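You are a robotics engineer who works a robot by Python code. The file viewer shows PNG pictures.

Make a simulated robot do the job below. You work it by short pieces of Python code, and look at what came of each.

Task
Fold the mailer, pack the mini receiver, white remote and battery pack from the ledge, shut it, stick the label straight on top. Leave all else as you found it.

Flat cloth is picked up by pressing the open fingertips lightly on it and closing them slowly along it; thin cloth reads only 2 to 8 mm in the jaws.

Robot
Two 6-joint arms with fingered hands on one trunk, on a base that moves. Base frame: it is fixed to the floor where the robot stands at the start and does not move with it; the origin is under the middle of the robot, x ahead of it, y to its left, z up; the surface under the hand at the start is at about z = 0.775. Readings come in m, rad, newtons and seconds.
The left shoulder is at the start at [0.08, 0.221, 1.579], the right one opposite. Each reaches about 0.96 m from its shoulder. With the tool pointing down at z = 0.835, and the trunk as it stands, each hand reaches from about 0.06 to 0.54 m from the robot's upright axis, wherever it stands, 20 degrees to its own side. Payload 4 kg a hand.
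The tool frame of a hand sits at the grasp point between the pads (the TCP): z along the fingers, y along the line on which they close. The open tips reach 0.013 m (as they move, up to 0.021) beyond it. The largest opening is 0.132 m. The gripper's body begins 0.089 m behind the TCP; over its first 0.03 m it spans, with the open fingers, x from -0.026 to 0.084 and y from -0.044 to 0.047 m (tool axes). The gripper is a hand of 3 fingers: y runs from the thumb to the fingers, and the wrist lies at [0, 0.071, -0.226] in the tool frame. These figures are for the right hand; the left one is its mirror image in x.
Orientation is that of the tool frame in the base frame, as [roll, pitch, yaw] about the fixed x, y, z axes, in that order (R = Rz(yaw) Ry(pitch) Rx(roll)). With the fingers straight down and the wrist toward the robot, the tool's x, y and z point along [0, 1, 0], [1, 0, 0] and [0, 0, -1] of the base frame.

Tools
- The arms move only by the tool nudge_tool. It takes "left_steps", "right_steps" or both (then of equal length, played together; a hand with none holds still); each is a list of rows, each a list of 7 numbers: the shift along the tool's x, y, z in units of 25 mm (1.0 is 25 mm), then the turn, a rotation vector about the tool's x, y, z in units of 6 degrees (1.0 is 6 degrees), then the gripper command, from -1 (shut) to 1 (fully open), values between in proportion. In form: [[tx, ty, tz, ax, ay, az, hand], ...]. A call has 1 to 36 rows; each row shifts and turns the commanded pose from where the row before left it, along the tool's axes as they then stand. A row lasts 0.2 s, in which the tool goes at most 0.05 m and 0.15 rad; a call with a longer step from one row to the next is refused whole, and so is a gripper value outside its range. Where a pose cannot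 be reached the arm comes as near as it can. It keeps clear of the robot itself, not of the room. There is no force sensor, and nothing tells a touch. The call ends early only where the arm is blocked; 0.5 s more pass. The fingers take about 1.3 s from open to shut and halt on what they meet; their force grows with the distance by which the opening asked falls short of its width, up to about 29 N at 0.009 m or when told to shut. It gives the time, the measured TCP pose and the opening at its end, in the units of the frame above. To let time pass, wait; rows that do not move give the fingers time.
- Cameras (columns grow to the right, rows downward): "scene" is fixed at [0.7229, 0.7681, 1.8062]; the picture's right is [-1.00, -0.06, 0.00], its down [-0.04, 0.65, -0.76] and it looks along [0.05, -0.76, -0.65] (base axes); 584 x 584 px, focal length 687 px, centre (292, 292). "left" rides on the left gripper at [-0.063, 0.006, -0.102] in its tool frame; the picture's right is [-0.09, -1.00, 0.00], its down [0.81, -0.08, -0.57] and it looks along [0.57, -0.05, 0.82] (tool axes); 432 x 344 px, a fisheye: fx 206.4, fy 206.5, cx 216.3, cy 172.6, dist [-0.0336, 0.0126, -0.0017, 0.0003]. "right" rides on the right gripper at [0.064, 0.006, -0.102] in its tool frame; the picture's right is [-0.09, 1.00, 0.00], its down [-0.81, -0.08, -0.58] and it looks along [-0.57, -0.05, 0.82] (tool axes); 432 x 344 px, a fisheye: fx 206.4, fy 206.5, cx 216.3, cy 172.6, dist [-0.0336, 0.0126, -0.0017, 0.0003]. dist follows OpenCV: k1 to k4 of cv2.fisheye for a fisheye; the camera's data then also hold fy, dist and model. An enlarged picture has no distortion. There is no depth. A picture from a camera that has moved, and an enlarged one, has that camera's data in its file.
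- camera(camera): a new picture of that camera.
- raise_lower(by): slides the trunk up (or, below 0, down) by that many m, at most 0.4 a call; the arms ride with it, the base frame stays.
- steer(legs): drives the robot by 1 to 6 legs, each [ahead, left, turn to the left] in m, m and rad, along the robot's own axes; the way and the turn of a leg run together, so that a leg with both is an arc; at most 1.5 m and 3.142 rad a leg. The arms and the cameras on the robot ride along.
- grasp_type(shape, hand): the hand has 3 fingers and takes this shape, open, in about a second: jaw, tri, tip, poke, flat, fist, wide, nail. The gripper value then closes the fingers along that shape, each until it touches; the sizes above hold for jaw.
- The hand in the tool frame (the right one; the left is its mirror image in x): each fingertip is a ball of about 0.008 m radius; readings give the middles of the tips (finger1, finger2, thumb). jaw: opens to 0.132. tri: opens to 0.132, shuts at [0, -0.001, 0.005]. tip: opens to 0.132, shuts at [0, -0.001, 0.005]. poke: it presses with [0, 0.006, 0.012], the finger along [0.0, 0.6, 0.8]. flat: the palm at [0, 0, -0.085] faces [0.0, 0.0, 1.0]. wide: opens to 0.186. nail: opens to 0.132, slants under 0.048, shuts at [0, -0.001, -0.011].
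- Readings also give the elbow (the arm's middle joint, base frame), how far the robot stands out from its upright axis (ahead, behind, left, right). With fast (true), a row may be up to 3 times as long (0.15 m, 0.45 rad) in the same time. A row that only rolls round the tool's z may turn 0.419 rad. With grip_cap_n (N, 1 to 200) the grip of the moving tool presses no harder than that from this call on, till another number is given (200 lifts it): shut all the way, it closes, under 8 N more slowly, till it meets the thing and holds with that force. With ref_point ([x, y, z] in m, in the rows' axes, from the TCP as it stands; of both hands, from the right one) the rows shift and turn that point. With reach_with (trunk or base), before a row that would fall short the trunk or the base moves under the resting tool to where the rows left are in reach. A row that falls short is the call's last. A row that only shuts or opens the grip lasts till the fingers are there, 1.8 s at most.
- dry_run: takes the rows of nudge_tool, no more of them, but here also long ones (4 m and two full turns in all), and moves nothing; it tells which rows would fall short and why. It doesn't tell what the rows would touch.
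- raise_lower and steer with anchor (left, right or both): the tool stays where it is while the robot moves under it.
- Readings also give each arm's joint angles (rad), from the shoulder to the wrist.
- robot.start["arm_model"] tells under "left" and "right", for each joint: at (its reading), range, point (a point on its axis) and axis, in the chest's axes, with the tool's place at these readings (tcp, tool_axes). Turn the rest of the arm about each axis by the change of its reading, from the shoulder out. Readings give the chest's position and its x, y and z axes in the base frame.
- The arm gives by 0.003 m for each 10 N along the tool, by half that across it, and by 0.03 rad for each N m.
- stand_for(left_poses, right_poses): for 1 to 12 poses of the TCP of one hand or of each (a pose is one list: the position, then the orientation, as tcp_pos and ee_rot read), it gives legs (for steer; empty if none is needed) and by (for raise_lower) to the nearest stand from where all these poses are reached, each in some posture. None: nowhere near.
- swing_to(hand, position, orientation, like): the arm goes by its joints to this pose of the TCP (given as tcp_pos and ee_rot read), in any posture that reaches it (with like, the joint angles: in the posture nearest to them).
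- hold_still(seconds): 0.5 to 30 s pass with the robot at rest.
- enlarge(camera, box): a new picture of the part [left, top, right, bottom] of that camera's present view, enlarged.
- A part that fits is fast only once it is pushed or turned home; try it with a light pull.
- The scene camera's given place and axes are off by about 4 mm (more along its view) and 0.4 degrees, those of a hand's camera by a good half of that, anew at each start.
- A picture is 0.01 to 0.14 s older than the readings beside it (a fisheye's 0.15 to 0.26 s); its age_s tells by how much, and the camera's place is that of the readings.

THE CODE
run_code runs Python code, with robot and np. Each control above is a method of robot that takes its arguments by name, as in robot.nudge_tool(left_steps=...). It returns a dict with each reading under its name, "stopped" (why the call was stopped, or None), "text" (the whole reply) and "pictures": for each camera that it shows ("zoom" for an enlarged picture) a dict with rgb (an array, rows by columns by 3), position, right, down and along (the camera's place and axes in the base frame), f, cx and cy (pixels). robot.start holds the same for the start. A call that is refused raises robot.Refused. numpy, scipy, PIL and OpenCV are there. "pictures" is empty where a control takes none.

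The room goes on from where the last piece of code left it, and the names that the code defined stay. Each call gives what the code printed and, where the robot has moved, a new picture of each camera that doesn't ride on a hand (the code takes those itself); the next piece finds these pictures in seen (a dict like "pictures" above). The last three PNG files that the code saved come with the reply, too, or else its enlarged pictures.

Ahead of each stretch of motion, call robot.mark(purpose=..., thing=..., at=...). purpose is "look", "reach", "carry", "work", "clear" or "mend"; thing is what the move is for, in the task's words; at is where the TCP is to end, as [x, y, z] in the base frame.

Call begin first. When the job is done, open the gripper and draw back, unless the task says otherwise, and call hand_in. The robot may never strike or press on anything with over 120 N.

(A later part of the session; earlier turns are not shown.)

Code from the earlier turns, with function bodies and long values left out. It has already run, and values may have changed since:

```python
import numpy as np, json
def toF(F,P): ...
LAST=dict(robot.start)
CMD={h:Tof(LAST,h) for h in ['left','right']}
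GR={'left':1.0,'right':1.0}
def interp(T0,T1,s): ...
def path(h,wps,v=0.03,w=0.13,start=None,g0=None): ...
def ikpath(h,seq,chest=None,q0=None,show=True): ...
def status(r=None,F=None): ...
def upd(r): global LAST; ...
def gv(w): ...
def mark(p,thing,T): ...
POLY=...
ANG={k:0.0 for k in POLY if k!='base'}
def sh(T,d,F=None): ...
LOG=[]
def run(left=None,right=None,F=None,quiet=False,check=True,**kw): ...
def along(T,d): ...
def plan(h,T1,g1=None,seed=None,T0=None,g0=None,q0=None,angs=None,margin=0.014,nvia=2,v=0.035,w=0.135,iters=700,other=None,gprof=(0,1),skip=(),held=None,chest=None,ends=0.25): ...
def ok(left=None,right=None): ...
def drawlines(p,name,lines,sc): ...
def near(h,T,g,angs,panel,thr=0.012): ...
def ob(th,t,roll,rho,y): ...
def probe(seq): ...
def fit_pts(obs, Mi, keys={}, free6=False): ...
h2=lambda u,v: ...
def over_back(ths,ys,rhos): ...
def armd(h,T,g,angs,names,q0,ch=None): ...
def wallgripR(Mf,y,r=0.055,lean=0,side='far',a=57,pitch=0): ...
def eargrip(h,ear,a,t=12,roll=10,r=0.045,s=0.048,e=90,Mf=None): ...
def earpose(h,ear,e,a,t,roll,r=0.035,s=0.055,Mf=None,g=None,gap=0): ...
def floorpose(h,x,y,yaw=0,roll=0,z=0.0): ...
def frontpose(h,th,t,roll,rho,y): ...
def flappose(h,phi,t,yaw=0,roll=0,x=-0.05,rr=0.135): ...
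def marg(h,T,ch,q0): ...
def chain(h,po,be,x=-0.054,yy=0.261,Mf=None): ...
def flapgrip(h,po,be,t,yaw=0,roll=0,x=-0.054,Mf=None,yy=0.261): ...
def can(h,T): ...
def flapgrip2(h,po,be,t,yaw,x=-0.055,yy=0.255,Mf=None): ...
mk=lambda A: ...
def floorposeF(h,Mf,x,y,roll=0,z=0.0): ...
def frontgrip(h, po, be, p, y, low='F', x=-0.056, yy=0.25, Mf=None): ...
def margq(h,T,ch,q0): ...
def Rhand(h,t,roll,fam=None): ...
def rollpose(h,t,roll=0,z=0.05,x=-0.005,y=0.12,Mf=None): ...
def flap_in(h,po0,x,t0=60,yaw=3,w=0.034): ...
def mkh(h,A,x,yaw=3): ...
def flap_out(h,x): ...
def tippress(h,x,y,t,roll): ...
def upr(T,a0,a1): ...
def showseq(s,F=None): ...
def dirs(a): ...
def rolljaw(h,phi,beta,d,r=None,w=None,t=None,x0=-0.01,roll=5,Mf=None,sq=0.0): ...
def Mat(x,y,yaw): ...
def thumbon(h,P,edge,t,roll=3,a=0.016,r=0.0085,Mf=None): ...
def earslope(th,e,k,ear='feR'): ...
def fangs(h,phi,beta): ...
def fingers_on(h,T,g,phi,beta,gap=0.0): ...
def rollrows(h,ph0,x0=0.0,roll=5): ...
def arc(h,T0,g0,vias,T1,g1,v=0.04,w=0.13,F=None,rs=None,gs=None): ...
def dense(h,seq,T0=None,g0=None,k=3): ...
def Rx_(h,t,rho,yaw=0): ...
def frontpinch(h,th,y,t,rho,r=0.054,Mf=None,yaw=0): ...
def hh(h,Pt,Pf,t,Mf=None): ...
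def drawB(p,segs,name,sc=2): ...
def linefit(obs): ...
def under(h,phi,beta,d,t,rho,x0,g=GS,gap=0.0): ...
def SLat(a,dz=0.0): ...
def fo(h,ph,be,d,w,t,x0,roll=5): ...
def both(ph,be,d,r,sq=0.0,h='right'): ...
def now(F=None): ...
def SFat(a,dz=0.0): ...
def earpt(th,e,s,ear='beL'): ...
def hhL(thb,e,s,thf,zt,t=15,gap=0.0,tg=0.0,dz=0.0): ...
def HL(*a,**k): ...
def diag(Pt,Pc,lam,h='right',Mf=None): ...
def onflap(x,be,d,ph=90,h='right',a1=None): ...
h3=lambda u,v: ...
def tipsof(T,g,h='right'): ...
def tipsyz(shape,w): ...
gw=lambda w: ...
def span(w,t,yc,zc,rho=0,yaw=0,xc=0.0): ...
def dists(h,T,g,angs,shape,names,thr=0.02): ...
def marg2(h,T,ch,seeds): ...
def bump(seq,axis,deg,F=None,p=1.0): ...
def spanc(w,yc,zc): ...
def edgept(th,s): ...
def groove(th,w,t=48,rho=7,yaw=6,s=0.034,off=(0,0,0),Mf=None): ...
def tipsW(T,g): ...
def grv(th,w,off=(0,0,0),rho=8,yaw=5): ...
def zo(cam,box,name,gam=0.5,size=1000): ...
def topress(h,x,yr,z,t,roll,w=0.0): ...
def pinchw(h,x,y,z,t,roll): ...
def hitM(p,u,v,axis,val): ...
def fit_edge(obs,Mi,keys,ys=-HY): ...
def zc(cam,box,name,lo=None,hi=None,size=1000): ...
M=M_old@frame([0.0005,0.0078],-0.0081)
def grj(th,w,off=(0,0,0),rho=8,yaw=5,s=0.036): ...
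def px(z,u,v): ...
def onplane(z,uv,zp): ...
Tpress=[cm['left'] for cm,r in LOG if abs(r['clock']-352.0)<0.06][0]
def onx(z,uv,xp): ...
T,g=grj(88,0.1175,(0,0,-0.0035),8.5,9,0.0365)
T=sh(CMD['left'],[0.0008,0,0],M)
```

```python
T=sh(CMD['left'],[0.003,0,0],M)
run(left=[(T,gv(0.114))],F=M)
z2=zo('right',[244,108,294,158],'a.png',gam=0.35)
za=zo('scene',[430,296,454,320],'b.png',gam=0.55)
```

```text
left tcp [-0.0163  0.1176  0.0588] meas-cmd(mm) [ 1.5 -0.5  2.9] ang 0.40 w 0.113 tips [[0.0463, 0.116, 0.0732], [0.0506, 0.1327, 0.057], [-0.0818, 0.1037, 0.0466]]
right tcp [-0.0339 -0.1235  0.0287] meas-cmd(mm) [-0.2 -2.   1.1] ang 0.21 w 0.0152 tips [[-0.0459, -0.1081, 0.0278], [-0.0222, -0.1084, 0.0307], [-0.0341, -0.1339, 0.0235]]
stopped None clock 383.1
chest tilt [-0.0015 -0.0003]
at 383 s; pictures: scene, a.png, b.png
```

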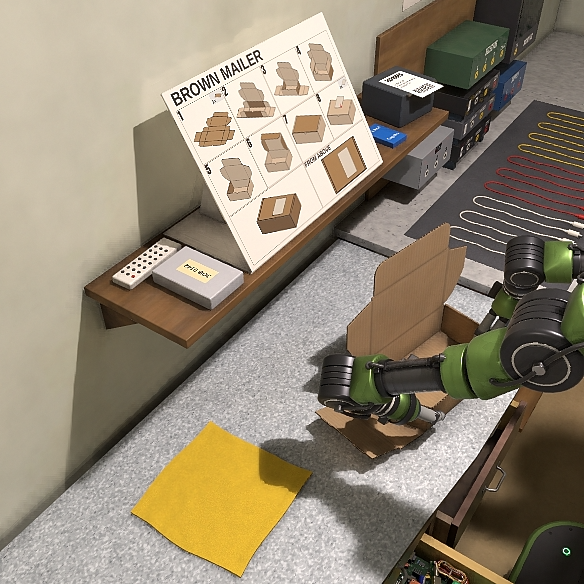

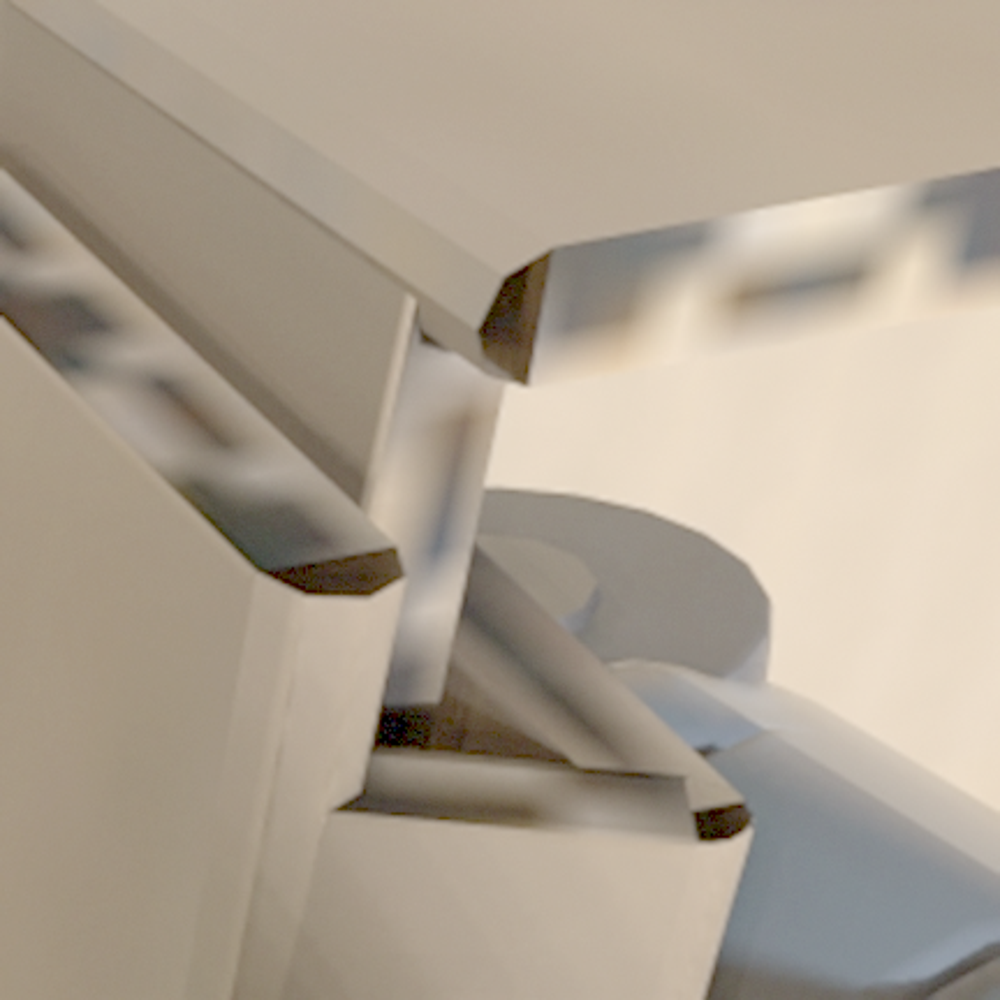

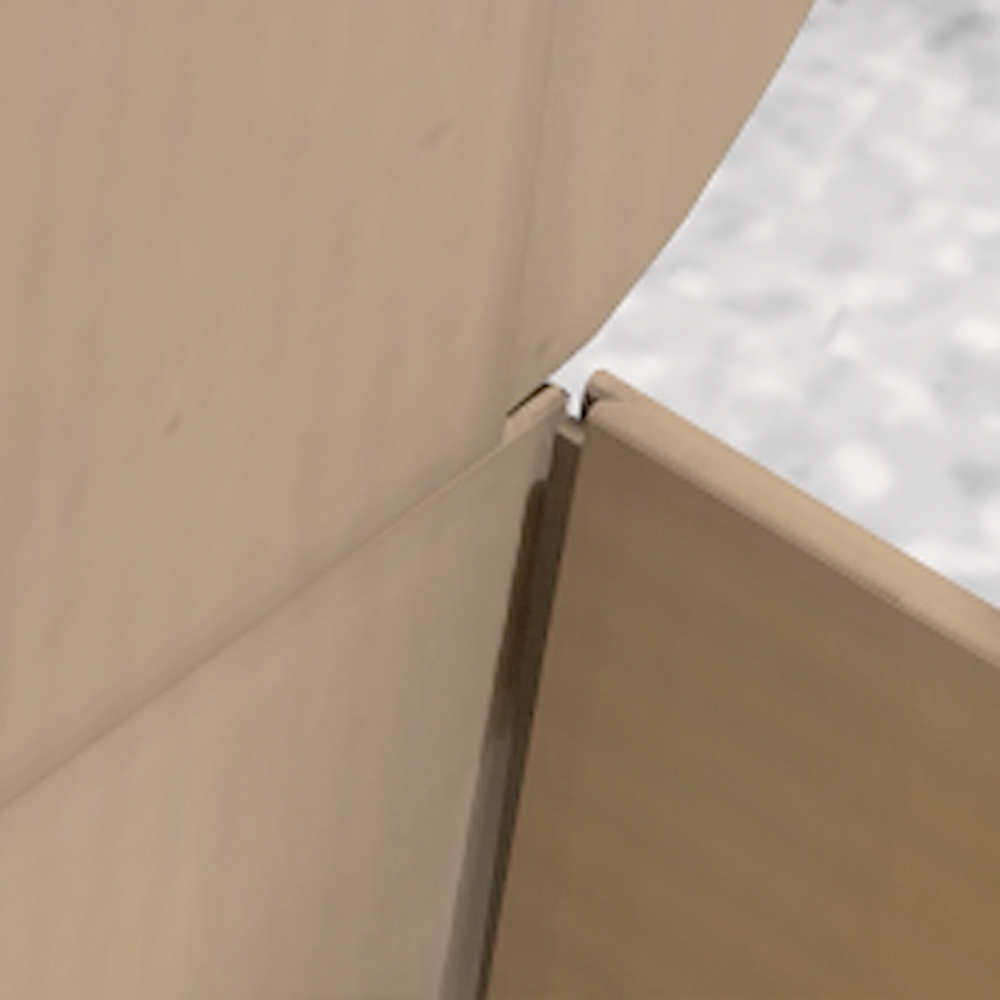

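```python
T=sh(CMD['left'],[-0.001,0,0],M)
run(left=[(T,gv(0.110)),(T,gv(0.110))],F=M)
z2=zo('right',[244,108,294,158],'a.png',gam=0.35)
za=zo('scene',[430,296,454,320],'b.png',gam=0.55)
```

```text
left tcp [-0.0168  0.1154  0.0572] meas-cmd(mm) [ 2.  -2.7  1.3] ang 0.29 w 0.1055 tips [[0.0392, 0.1116, 0.0705], [0.0455, 0.1295, 0.054], [-0.0752, 0.1023, 0.0451]]
right tcp [-0.0335 -0.1237  0.0287] meas-cmd(mm) [ 0.2 -2.2  1.1] ang 0.21 w 0.0139 tips [[-0.045, -0.1072, 0.0282], [-0.0217, -0.1073, 0.0307], [-0.0325, -0.1342, 0.0219]]
stopped None clock 384.2
chest tilt [-0.002  -0.0002]
at 384 s; pictures: scene, a.png, b.png
```

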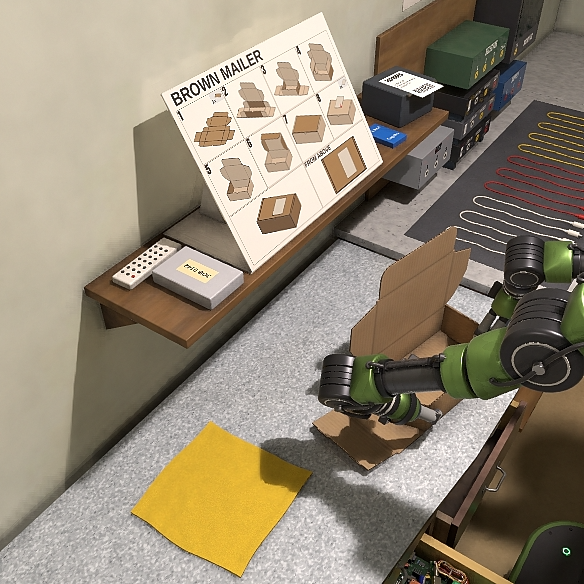

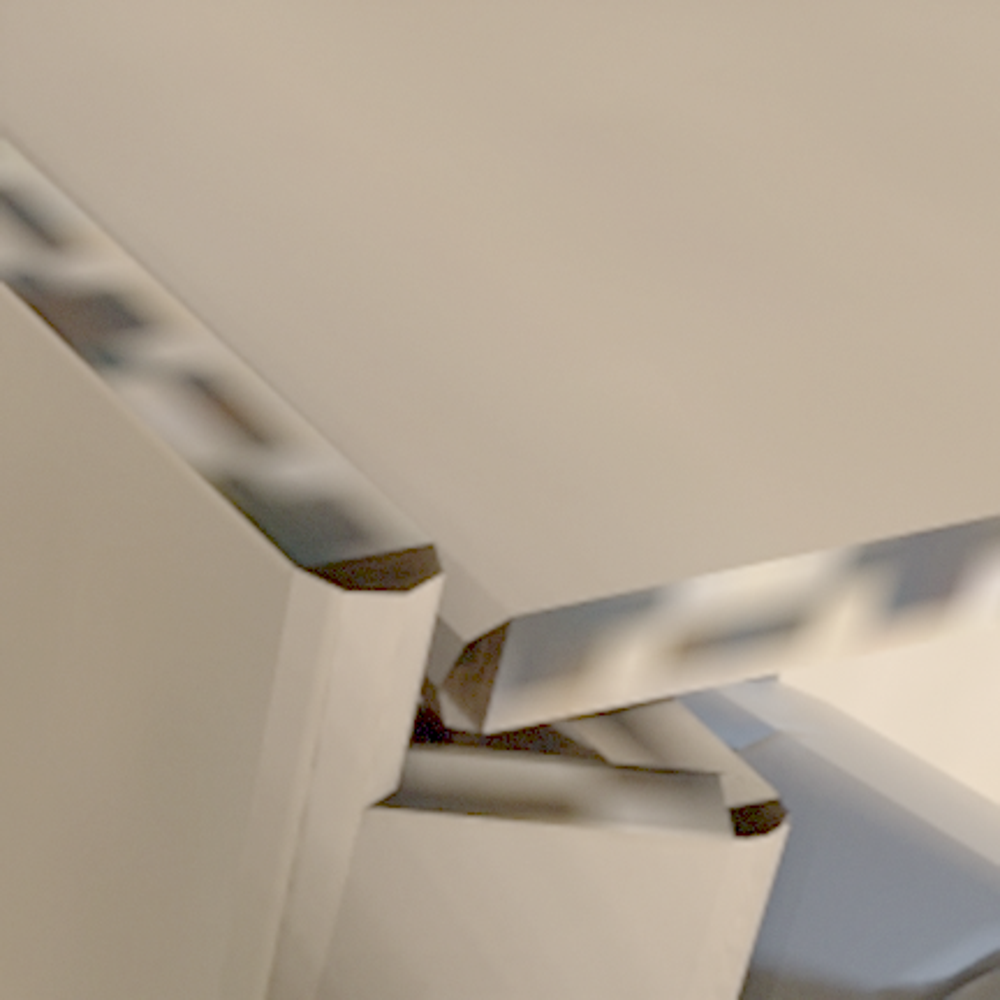

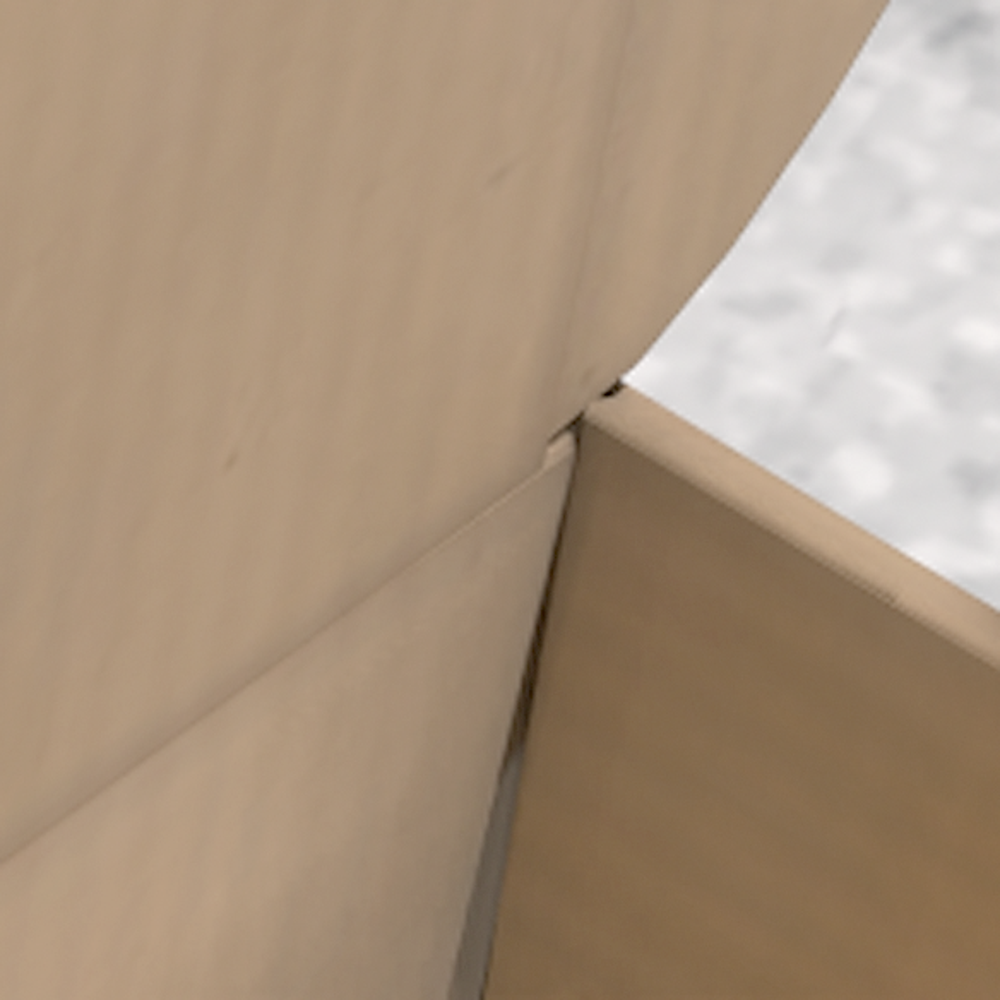

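```python
T=sh(CMD['left'],[-0.001,0,0.0005],M)
run(left=[(T,gv(0.1133)),(T,gv(0.1133))],F=M)
z2=zo('right',[244,108,294,158],'a.png',gam=0.35)
za=zo('scene',[430,296,454,320],'b.png',gam=0.55)
```

```text
left tcp [-0.0179  0.117   0.0581] meas-cmd(mm) [ 1.9 -1.1  1.7] ang 0.36 w 0.115 tips [[0.0446, 0.1151, 0.0723], [0.0487, 0.1317, 0.0563], [-0.0803, 0.1037, 0.0463]]
right tcp [-0.0337 -0.1233  0.0287] meas-cmd(mm) [ 0.  -1.8  1.1] ang 0.21 w 0.0146 tips [[-0.0452, -0.1068, 0.0282], [-0.0219, -0.1069, 0.0307], [-0.0326, -0.1338, 0.0219]]
stopped None clock 385.2
chest tilt [-0.0018 -0.0003]
at 385 s; pictures: scene, a.png, b.png
```

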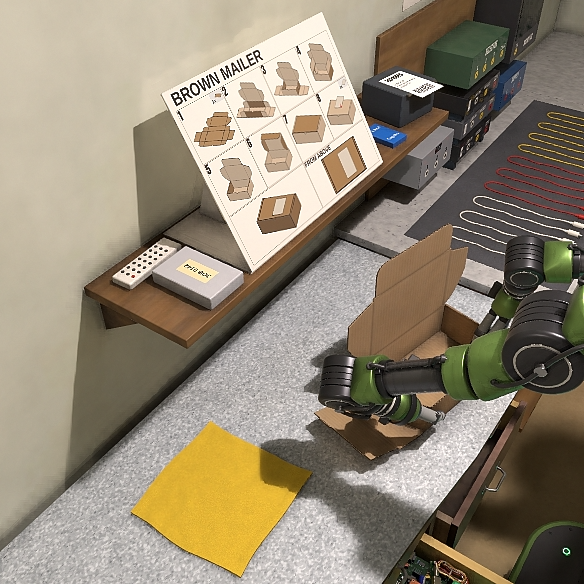

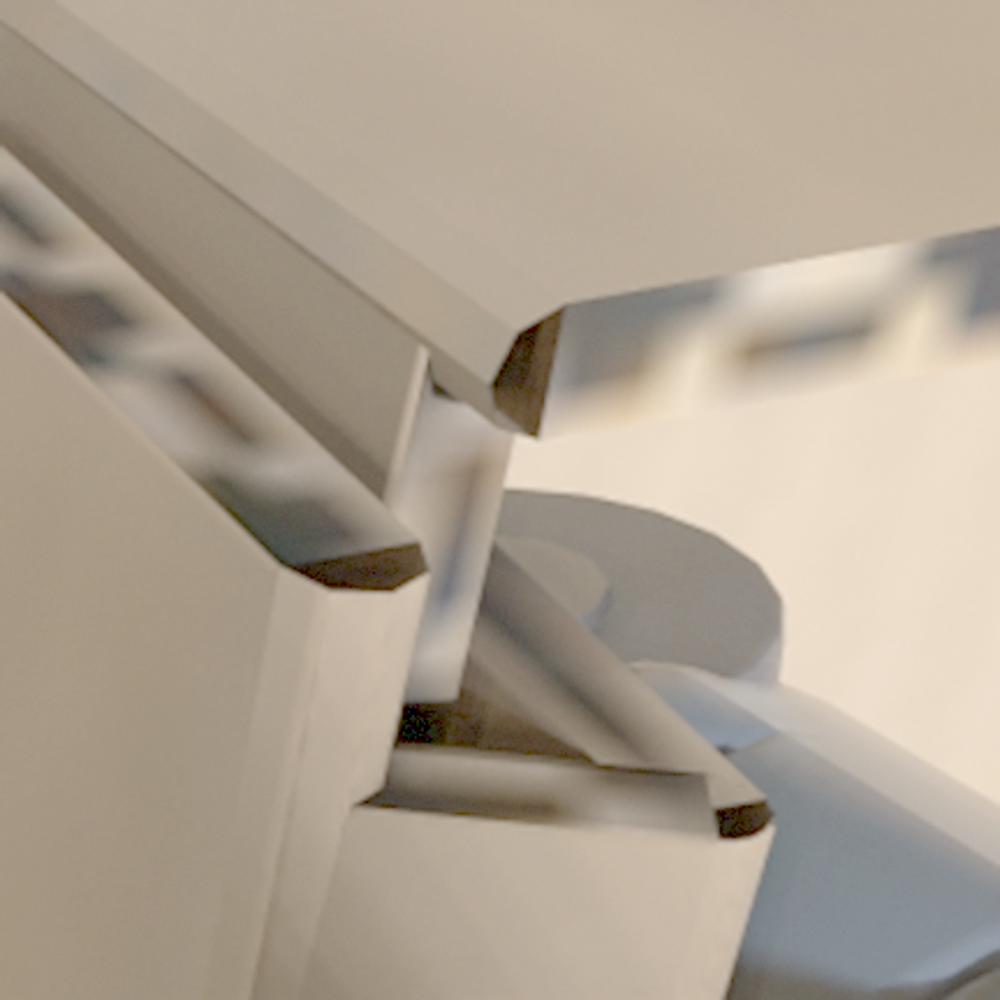

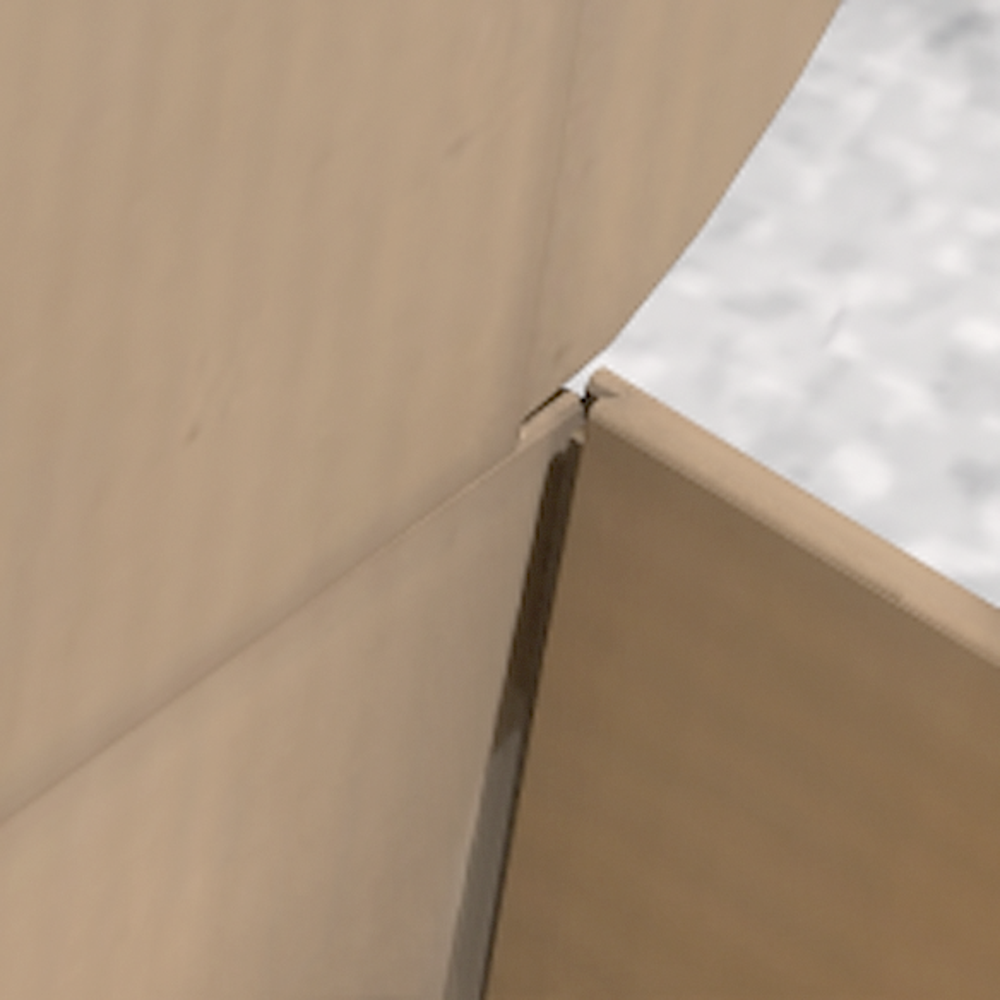

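```python
mark('work','mailer',CMD['right'])
run(right=[(CMD['right'],gv(0.011)),(CMD['right'],-1)],F=M,grip_cap_n=11,quiet=True)
ANG.update(front=87.3,back=89.5,outL=8,lid=-1.5,feL=66,beL=75)
Tup=sh(CMD['left'],[-0.004,0.006,0.030],M)
Tab=sh(Tpress,[0.001,-0.003,0.024],M)
Tm=sh(CMD['left'],[-0.003,0.001,0.006],M)
s1=[(Tm,gv(0.122))]+path('left',[(Tup,gv(0.128),0.015)],start=Tm,g0=gv(0.122))
Q,_=ikpath('left',s1)
s2=plan('left',Tab,-1,seed=[-0.46,0.19,0.,1.25,0.03,-1.16,-1.28],T0=Tup,g0=gv(0.128),q0=Q[-1],gprof=(0.2,0.7),margin=0.018)
SEQ=s1+s2
print([list(dists('left',T,g,None,'jaw',list(POLY)).items())[:1] for T,g in SEQ])
if ok(left=SEQ):
    mark('reach','mailer',Tab)
    run(left=SEQ,F=M,grip_cap_n=25)
    za=zo('scene',[436,326,470,360],'a.png',gam=0.55)
    z2=zo('right',[244,108,294,158],'b.png',gam=0.35)
    z3=zo('right',[200,200,300,320],'c.png',gam=0.45)
```

```text
left 3 rows; max err 0.0000 margins [1.7  1.55 0.34 2.34 0.06 2.39] maxstep 0.12 q_end [ 0.17  0.4   0.    0.78  0.52 -1.94 -0.56]
plan left len 0.306 viol 0.0000 lim 0.000 mind [11, 15, 19, 22, 25, 25, 24, 22, 20, 18, 23, 25, 25, 30, 38, 48, 56, 54, 50, 43, 33, 24, 17, 12, 10, 8]
[[('ftipA-beL', -3)], [('ftipA-beL', 0)], [('ttip-front', 7)], [('ttip-front', 12)], [('ttip-front', 17)], [], [], [], [], [('nail-front', 19)], [], [], [], [], [], [], [], [], [('nail-spR', 7)]]
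['every row is in reach']
left tcp [ 0.0234 -0.1111  0.1007] meas-cmd(mm) [ 1.5 -3.7  2.4] ang 0.09 w 0.0001 tips [[0.0107, -0.1226, 0.102], [0.0344, -0.121, 0.1067], [0.0254, -0.1083, 0.0937]]
right tcp [-0.0348 -0.124   0.0282] meas-cmd(mm) [-1.  -2.4  0.6] ang 0.21 w 0.0109 tips [[-0.047, -0.1103, 0.0275], [-0.0236, -0.1107, 0.0291], [-0.0329, -0.1319, 0.0232]]
stopped None clock 390.9
chest tilt [-0.002   0.0005]
at 391 s; pictures: scene, a.png, b.png, c.png
```

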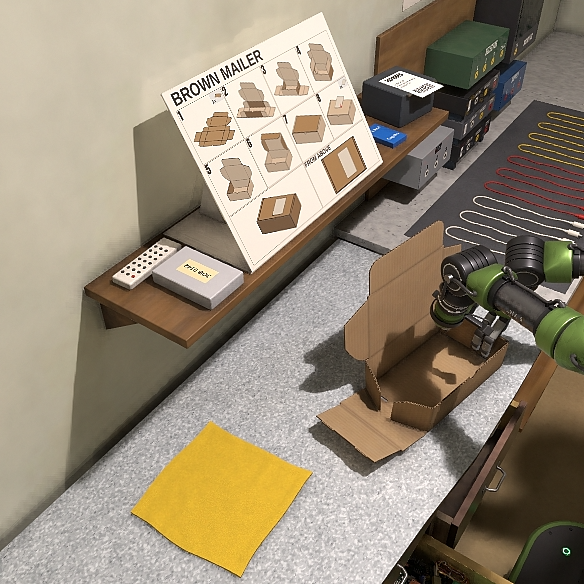

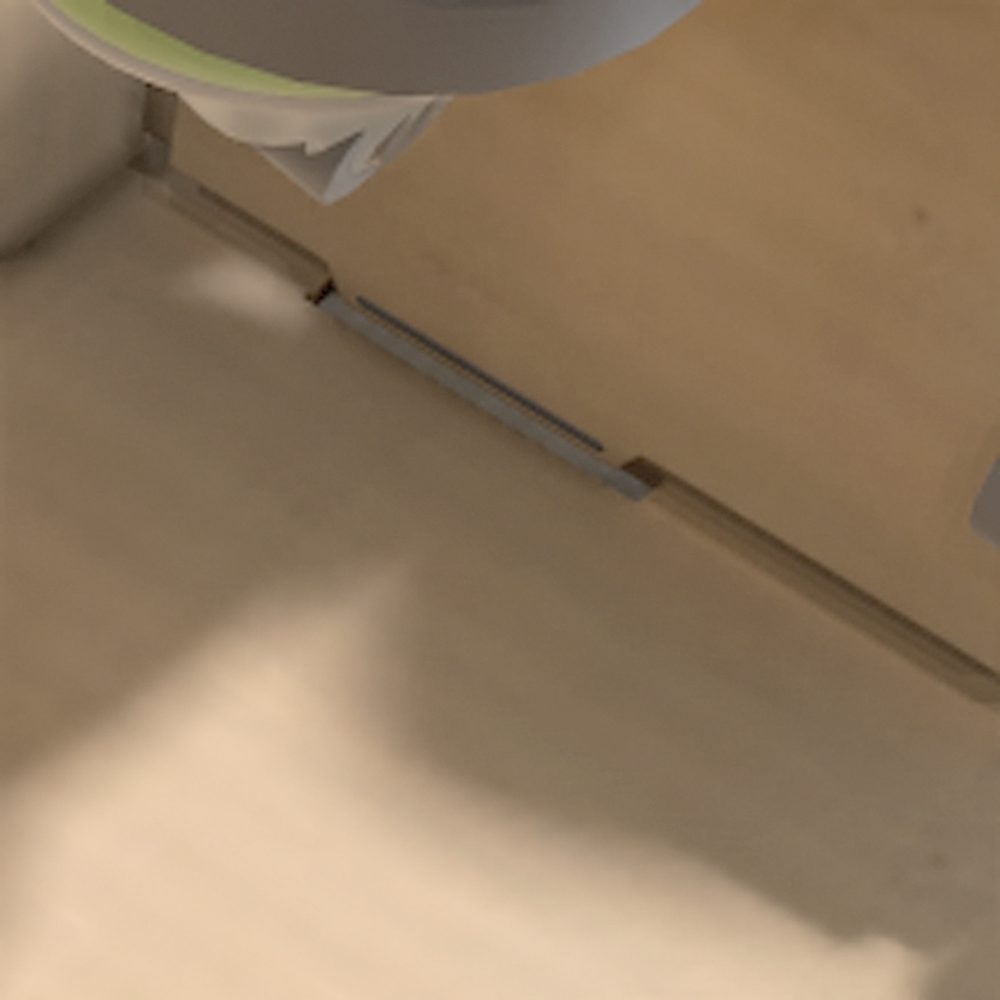

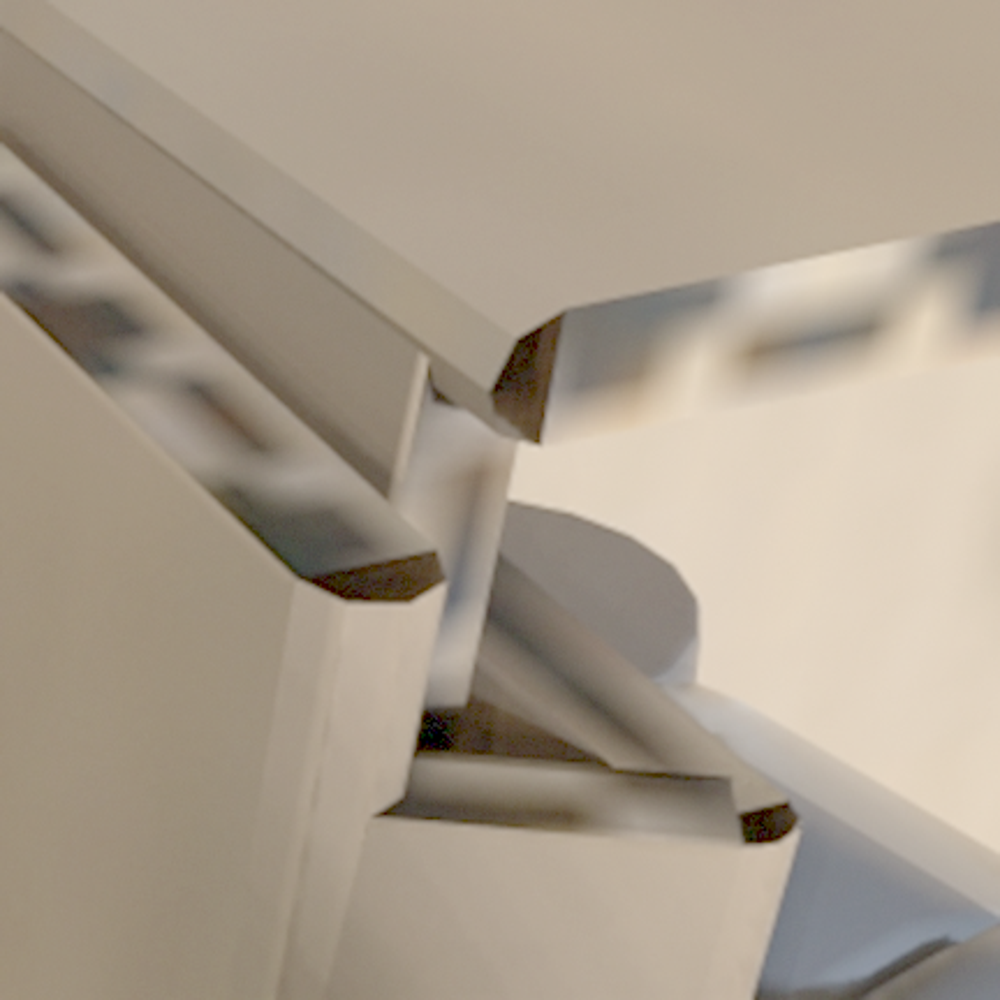

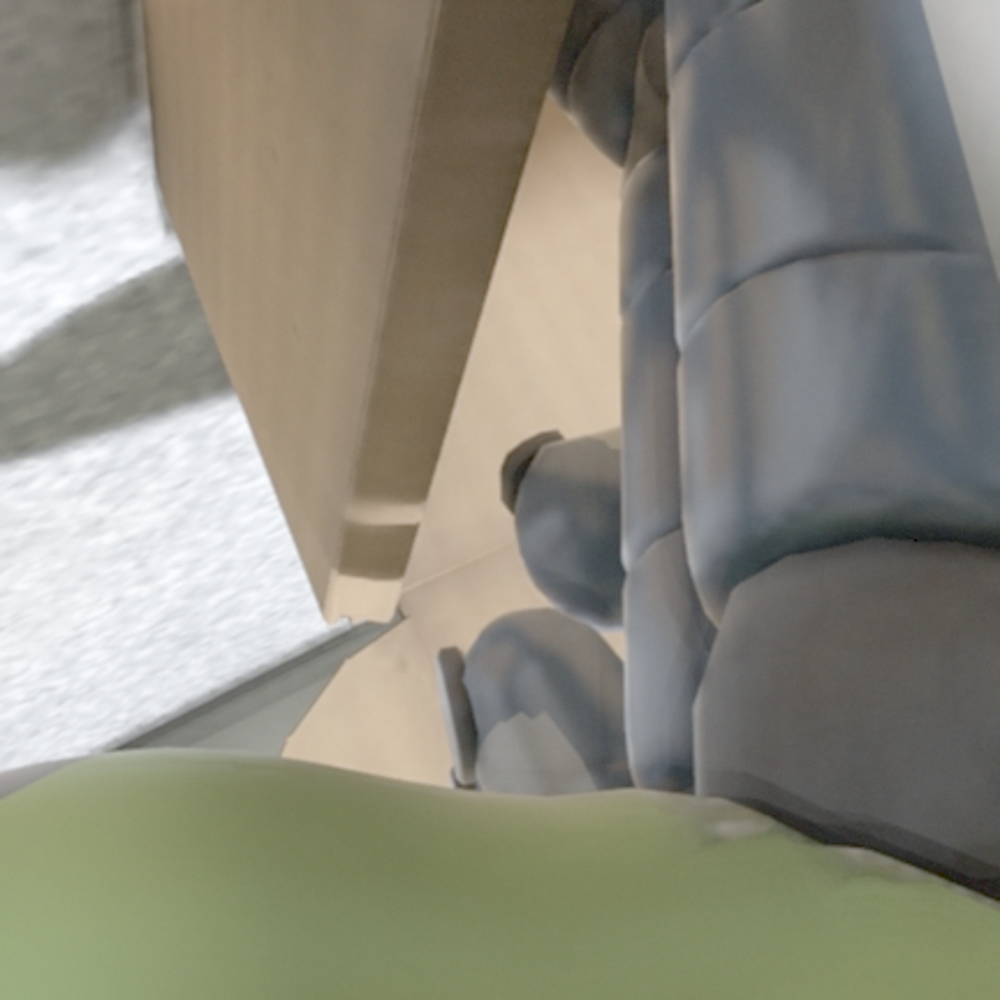

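```python
upd(robot.hold_still(seconds=0.8));status(F=M);print(LAST['left_fingertips'])
for cm,r in LOG[-60:]:
    if r['left_gripper_width']<0.002 and r['clock']>340: print(r['clock'],(np.array(r['left_fingertips'])*1000).round(1).tolist())
```

```text
left tcp [ 0.0237 -0.1111  0.1006] meas-cmd(mm) [ 1.8 -3.7  2.3] ang 0.18 w 0.0001 tips [[0.0125, -0.1168, 0.0976], [0.035, -0.1154, 0.1037], [0.0239, -0.1113, 0.0987]]
right tcp [-0.0347 -0.1238  0.0283] meas-cmd(mm) [-1.  -2.3  0.7] ang 0.21 w 0.011 tips [[-0.047, -0.1102, 0.0276], [-0.0236, -0.1106, 0.0292], [-0.0329, -0.1318, 0.0233]]
stopped None clock 391.8
[[-0.0117, 0.0039, 0.004], [0.0117, 0.0031, 0.0031], [-0.0003, -0.0012, 0.0014]]
343.7 [[-11.7, 7.1, 5.8], [12.5, 8.2, 6.1], [-0.1, -8.7, 3.8]]
345.2 [[-12.0, 4.8, 3.8], [12.1, 2.6, 3.1], [0.5, 0.5, 0.4]]
346.4 [[-11.4, 4.4, 5.2], [11.5, 2.9, 3.9], [0.8, -1.3, 2.6]]
347.4 [[-12.7, 5.4, 4.9], [11.5, 2.9, 3.9], [0.8, -1.3, 2.6]]
348.7 [[-11.9, 5.4, 3.5], [12.1, 1.8, 3.5], [-0.2, 2.4, 1.0]]
349.8 [[-12.2, 3.8, 4.3], [12.1, 1.8, 3.5], [-0.2, 2.4, 1.0]]
350.9 [[-12.2, 3.8, 4.3], [12.1, 1.8, 3.5], [-0.2, 2.4, 1.0]]
352.0 [[-11.9, 8.0, 4.6], [12.1, 1.8, 3.5], [0.2, 3.0, -1.4]]
367.8 [[-12.2, 3.7, 3.1], [11.7, 2.8, 3.6], [0.2, -0.8, 1.0]]
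369.4 [[-12.5, 9.1, 5.0], [11.7, 2.8, 3.6], [0.5, 5.0, 0.1]]
371.6 [[-11.8, 8.7, 5.1], [11.7, 2.8, 3.6], [0.5, 5.0, 0.1]]
390.9 [[-12.1, 11.2, 5.0], [12.1, 9.1, 5.1], [0.1, -7.2, 3.0]]
at 392 s; pictures: scene
```

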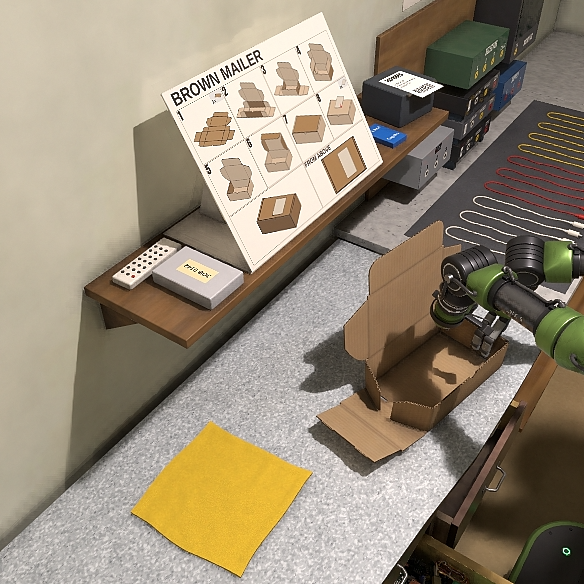

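```python
T0=CMD['left'];z0=toF(M,T0[:3,3])[2]
T1=sh(T0,[0,-0.001,0.088-z0],M);T2=sh(T0,[0,0.0038,0.0675-z0],M)
sL=path('left',[(T1,-1,0.007),(T2,-1,0.0042)])
R0=CMD['right'];R1=sh(R0,[0,0,-0.009],M)
n=len(sL);sR=[(interp(R0,R1,np.clip((i+1-2)/(n-2),0,1)),-1) for i in range(n)]
mark('work','mailer',T2)
run(left=sL,right=sR,F=M)
za=zo('scene',[436,326,470,360],'a.png',gam=0.55)
z2=zo('right',[244,108,304,168],'b.png',gam=0.35)
z3=zo('right',[200,200,300,320],'c.png',gam=0.45)
```

```text
left tcp [ 0.0262 -0.1078  0.0763] meas-cmd(mm) [ 4.2 -4.3  8.8] ang 1.00 w 0.0001 tips [[0.0119, -0.1296, 0.083], [0.038, -0.1148, 0.0798], [0.0267, -0.11, 0.0743]]
right tcp [-0.0344 -0.1268  0.0261] meas-cmd(mm) [-0.7 -5.3  7.5] ang 0.43 w 0.0114 tips [[-0.0467, -0.1143, 0.025], [-0.0232, -0.1144, 0.0274], [-0.0326, -0.1348, 0.0211]]
stopped None clock 393.9
chest tilt [0.0006 0.0008]
at 394 s; pictures: scene, a.png, b.png, c.png
```

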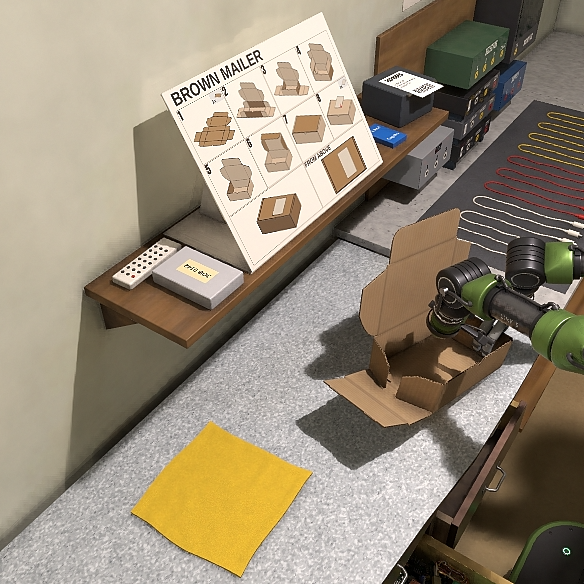

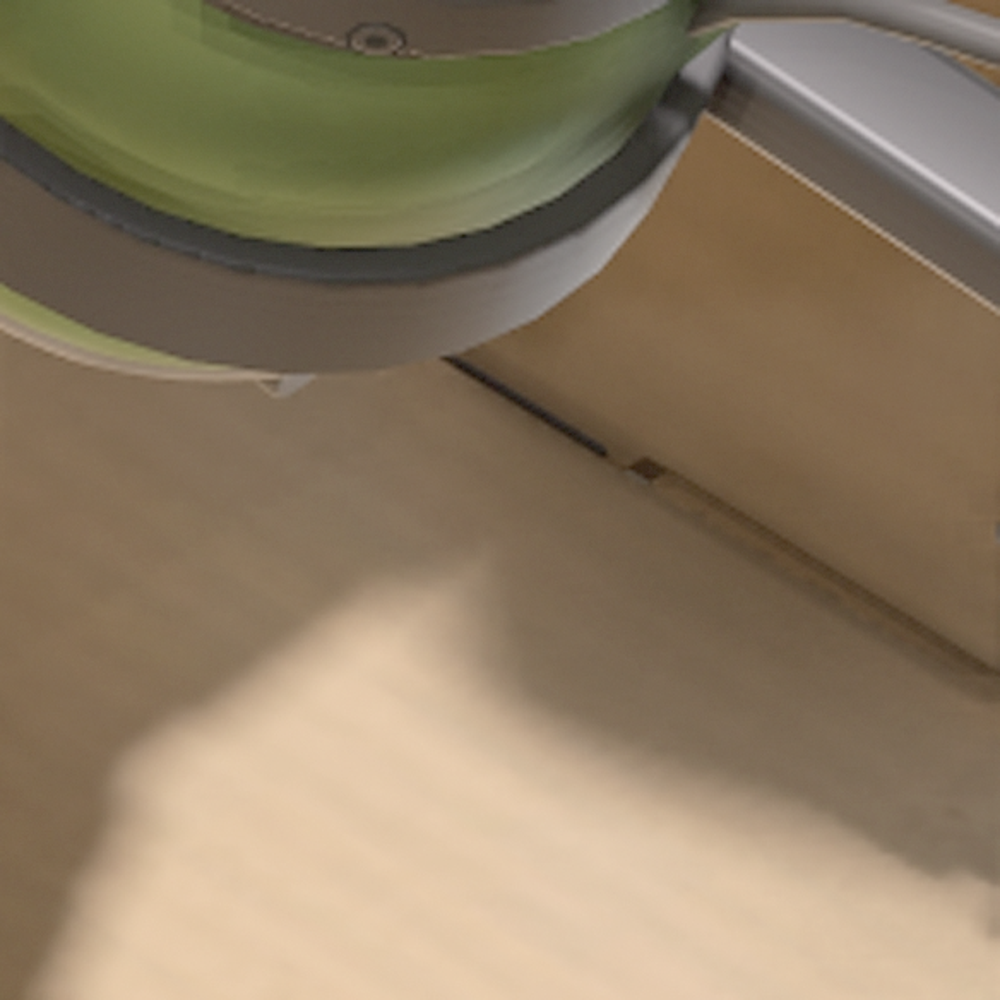

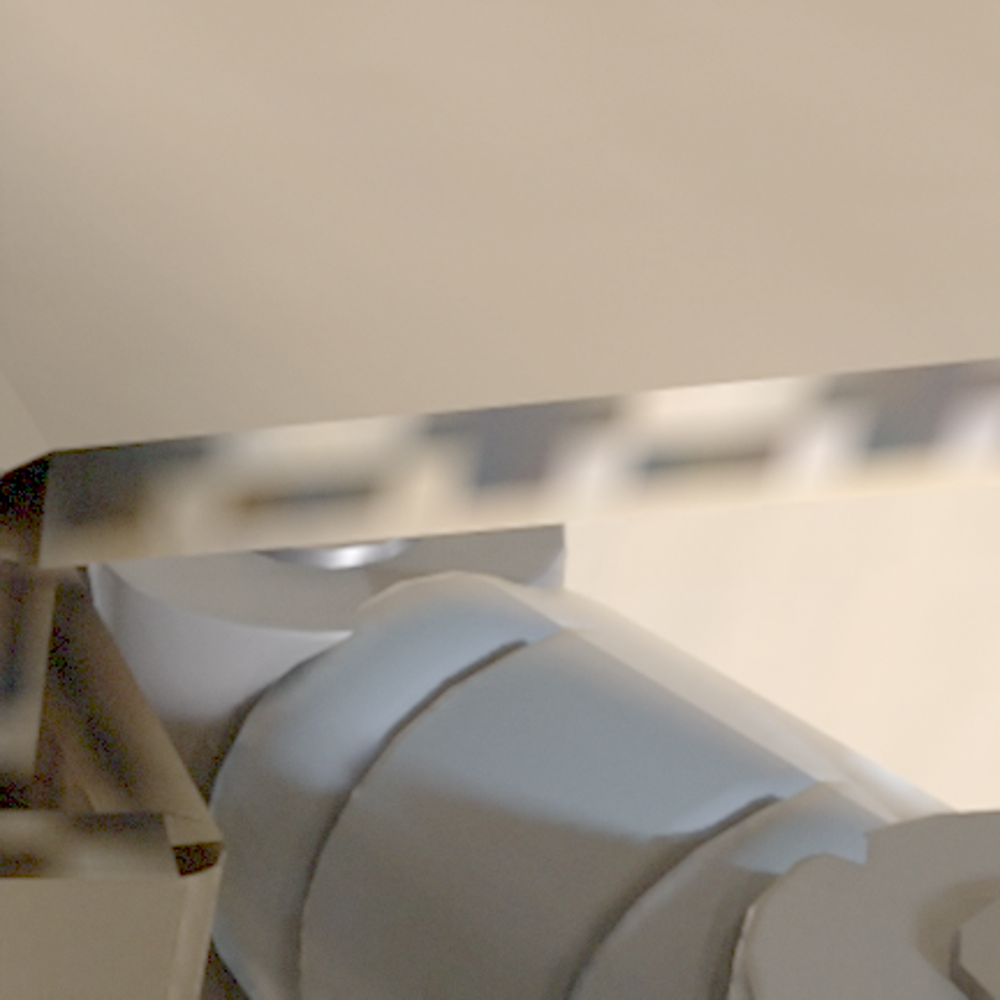

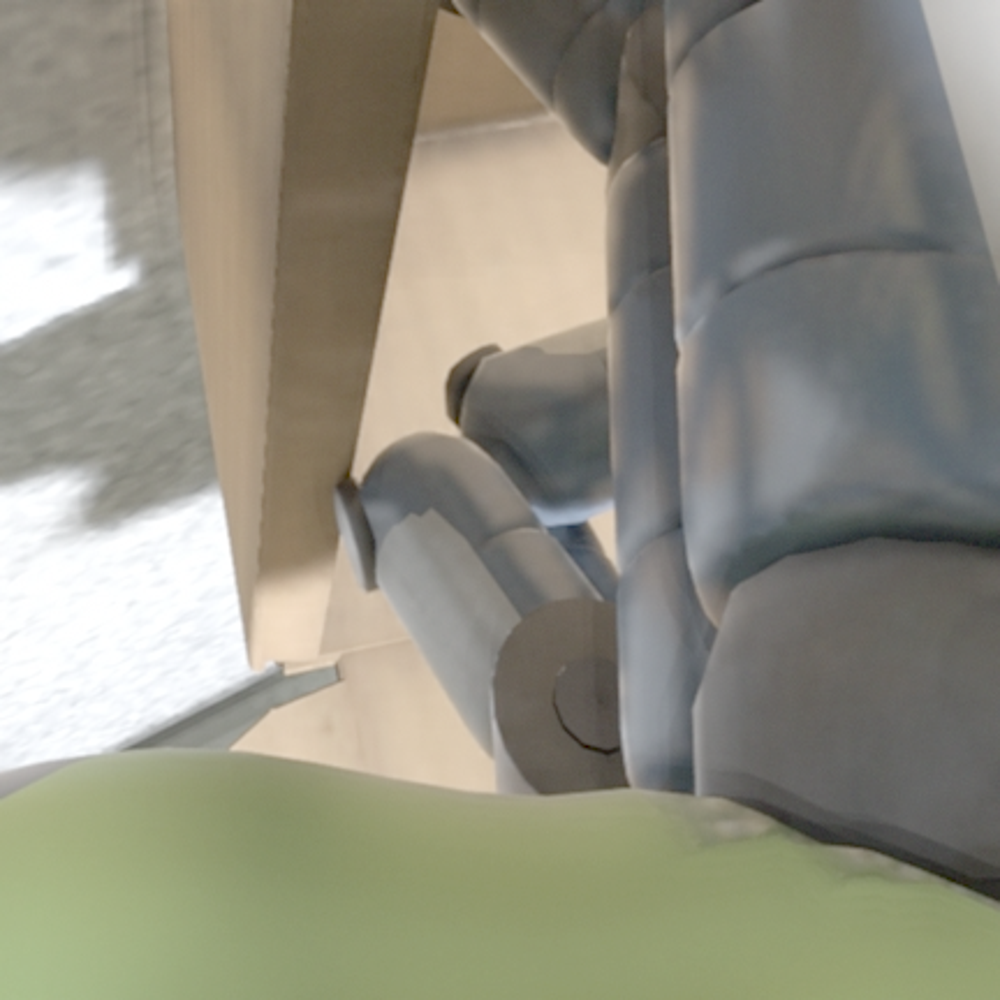

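```python
za=zo('scene',[436,326,470,360],'a.png',gam=0.55)
z2=zo('right',[215,115,275,175],'b.png',gam=0.35)
z3=zo('left',[250,0,330,160],'c.png',gam=0.5)
upd(robot.hold_still(seconds=0.5)) if False else None
```

```text
at 394 s; pictures: a.png, b.png, c.png
```

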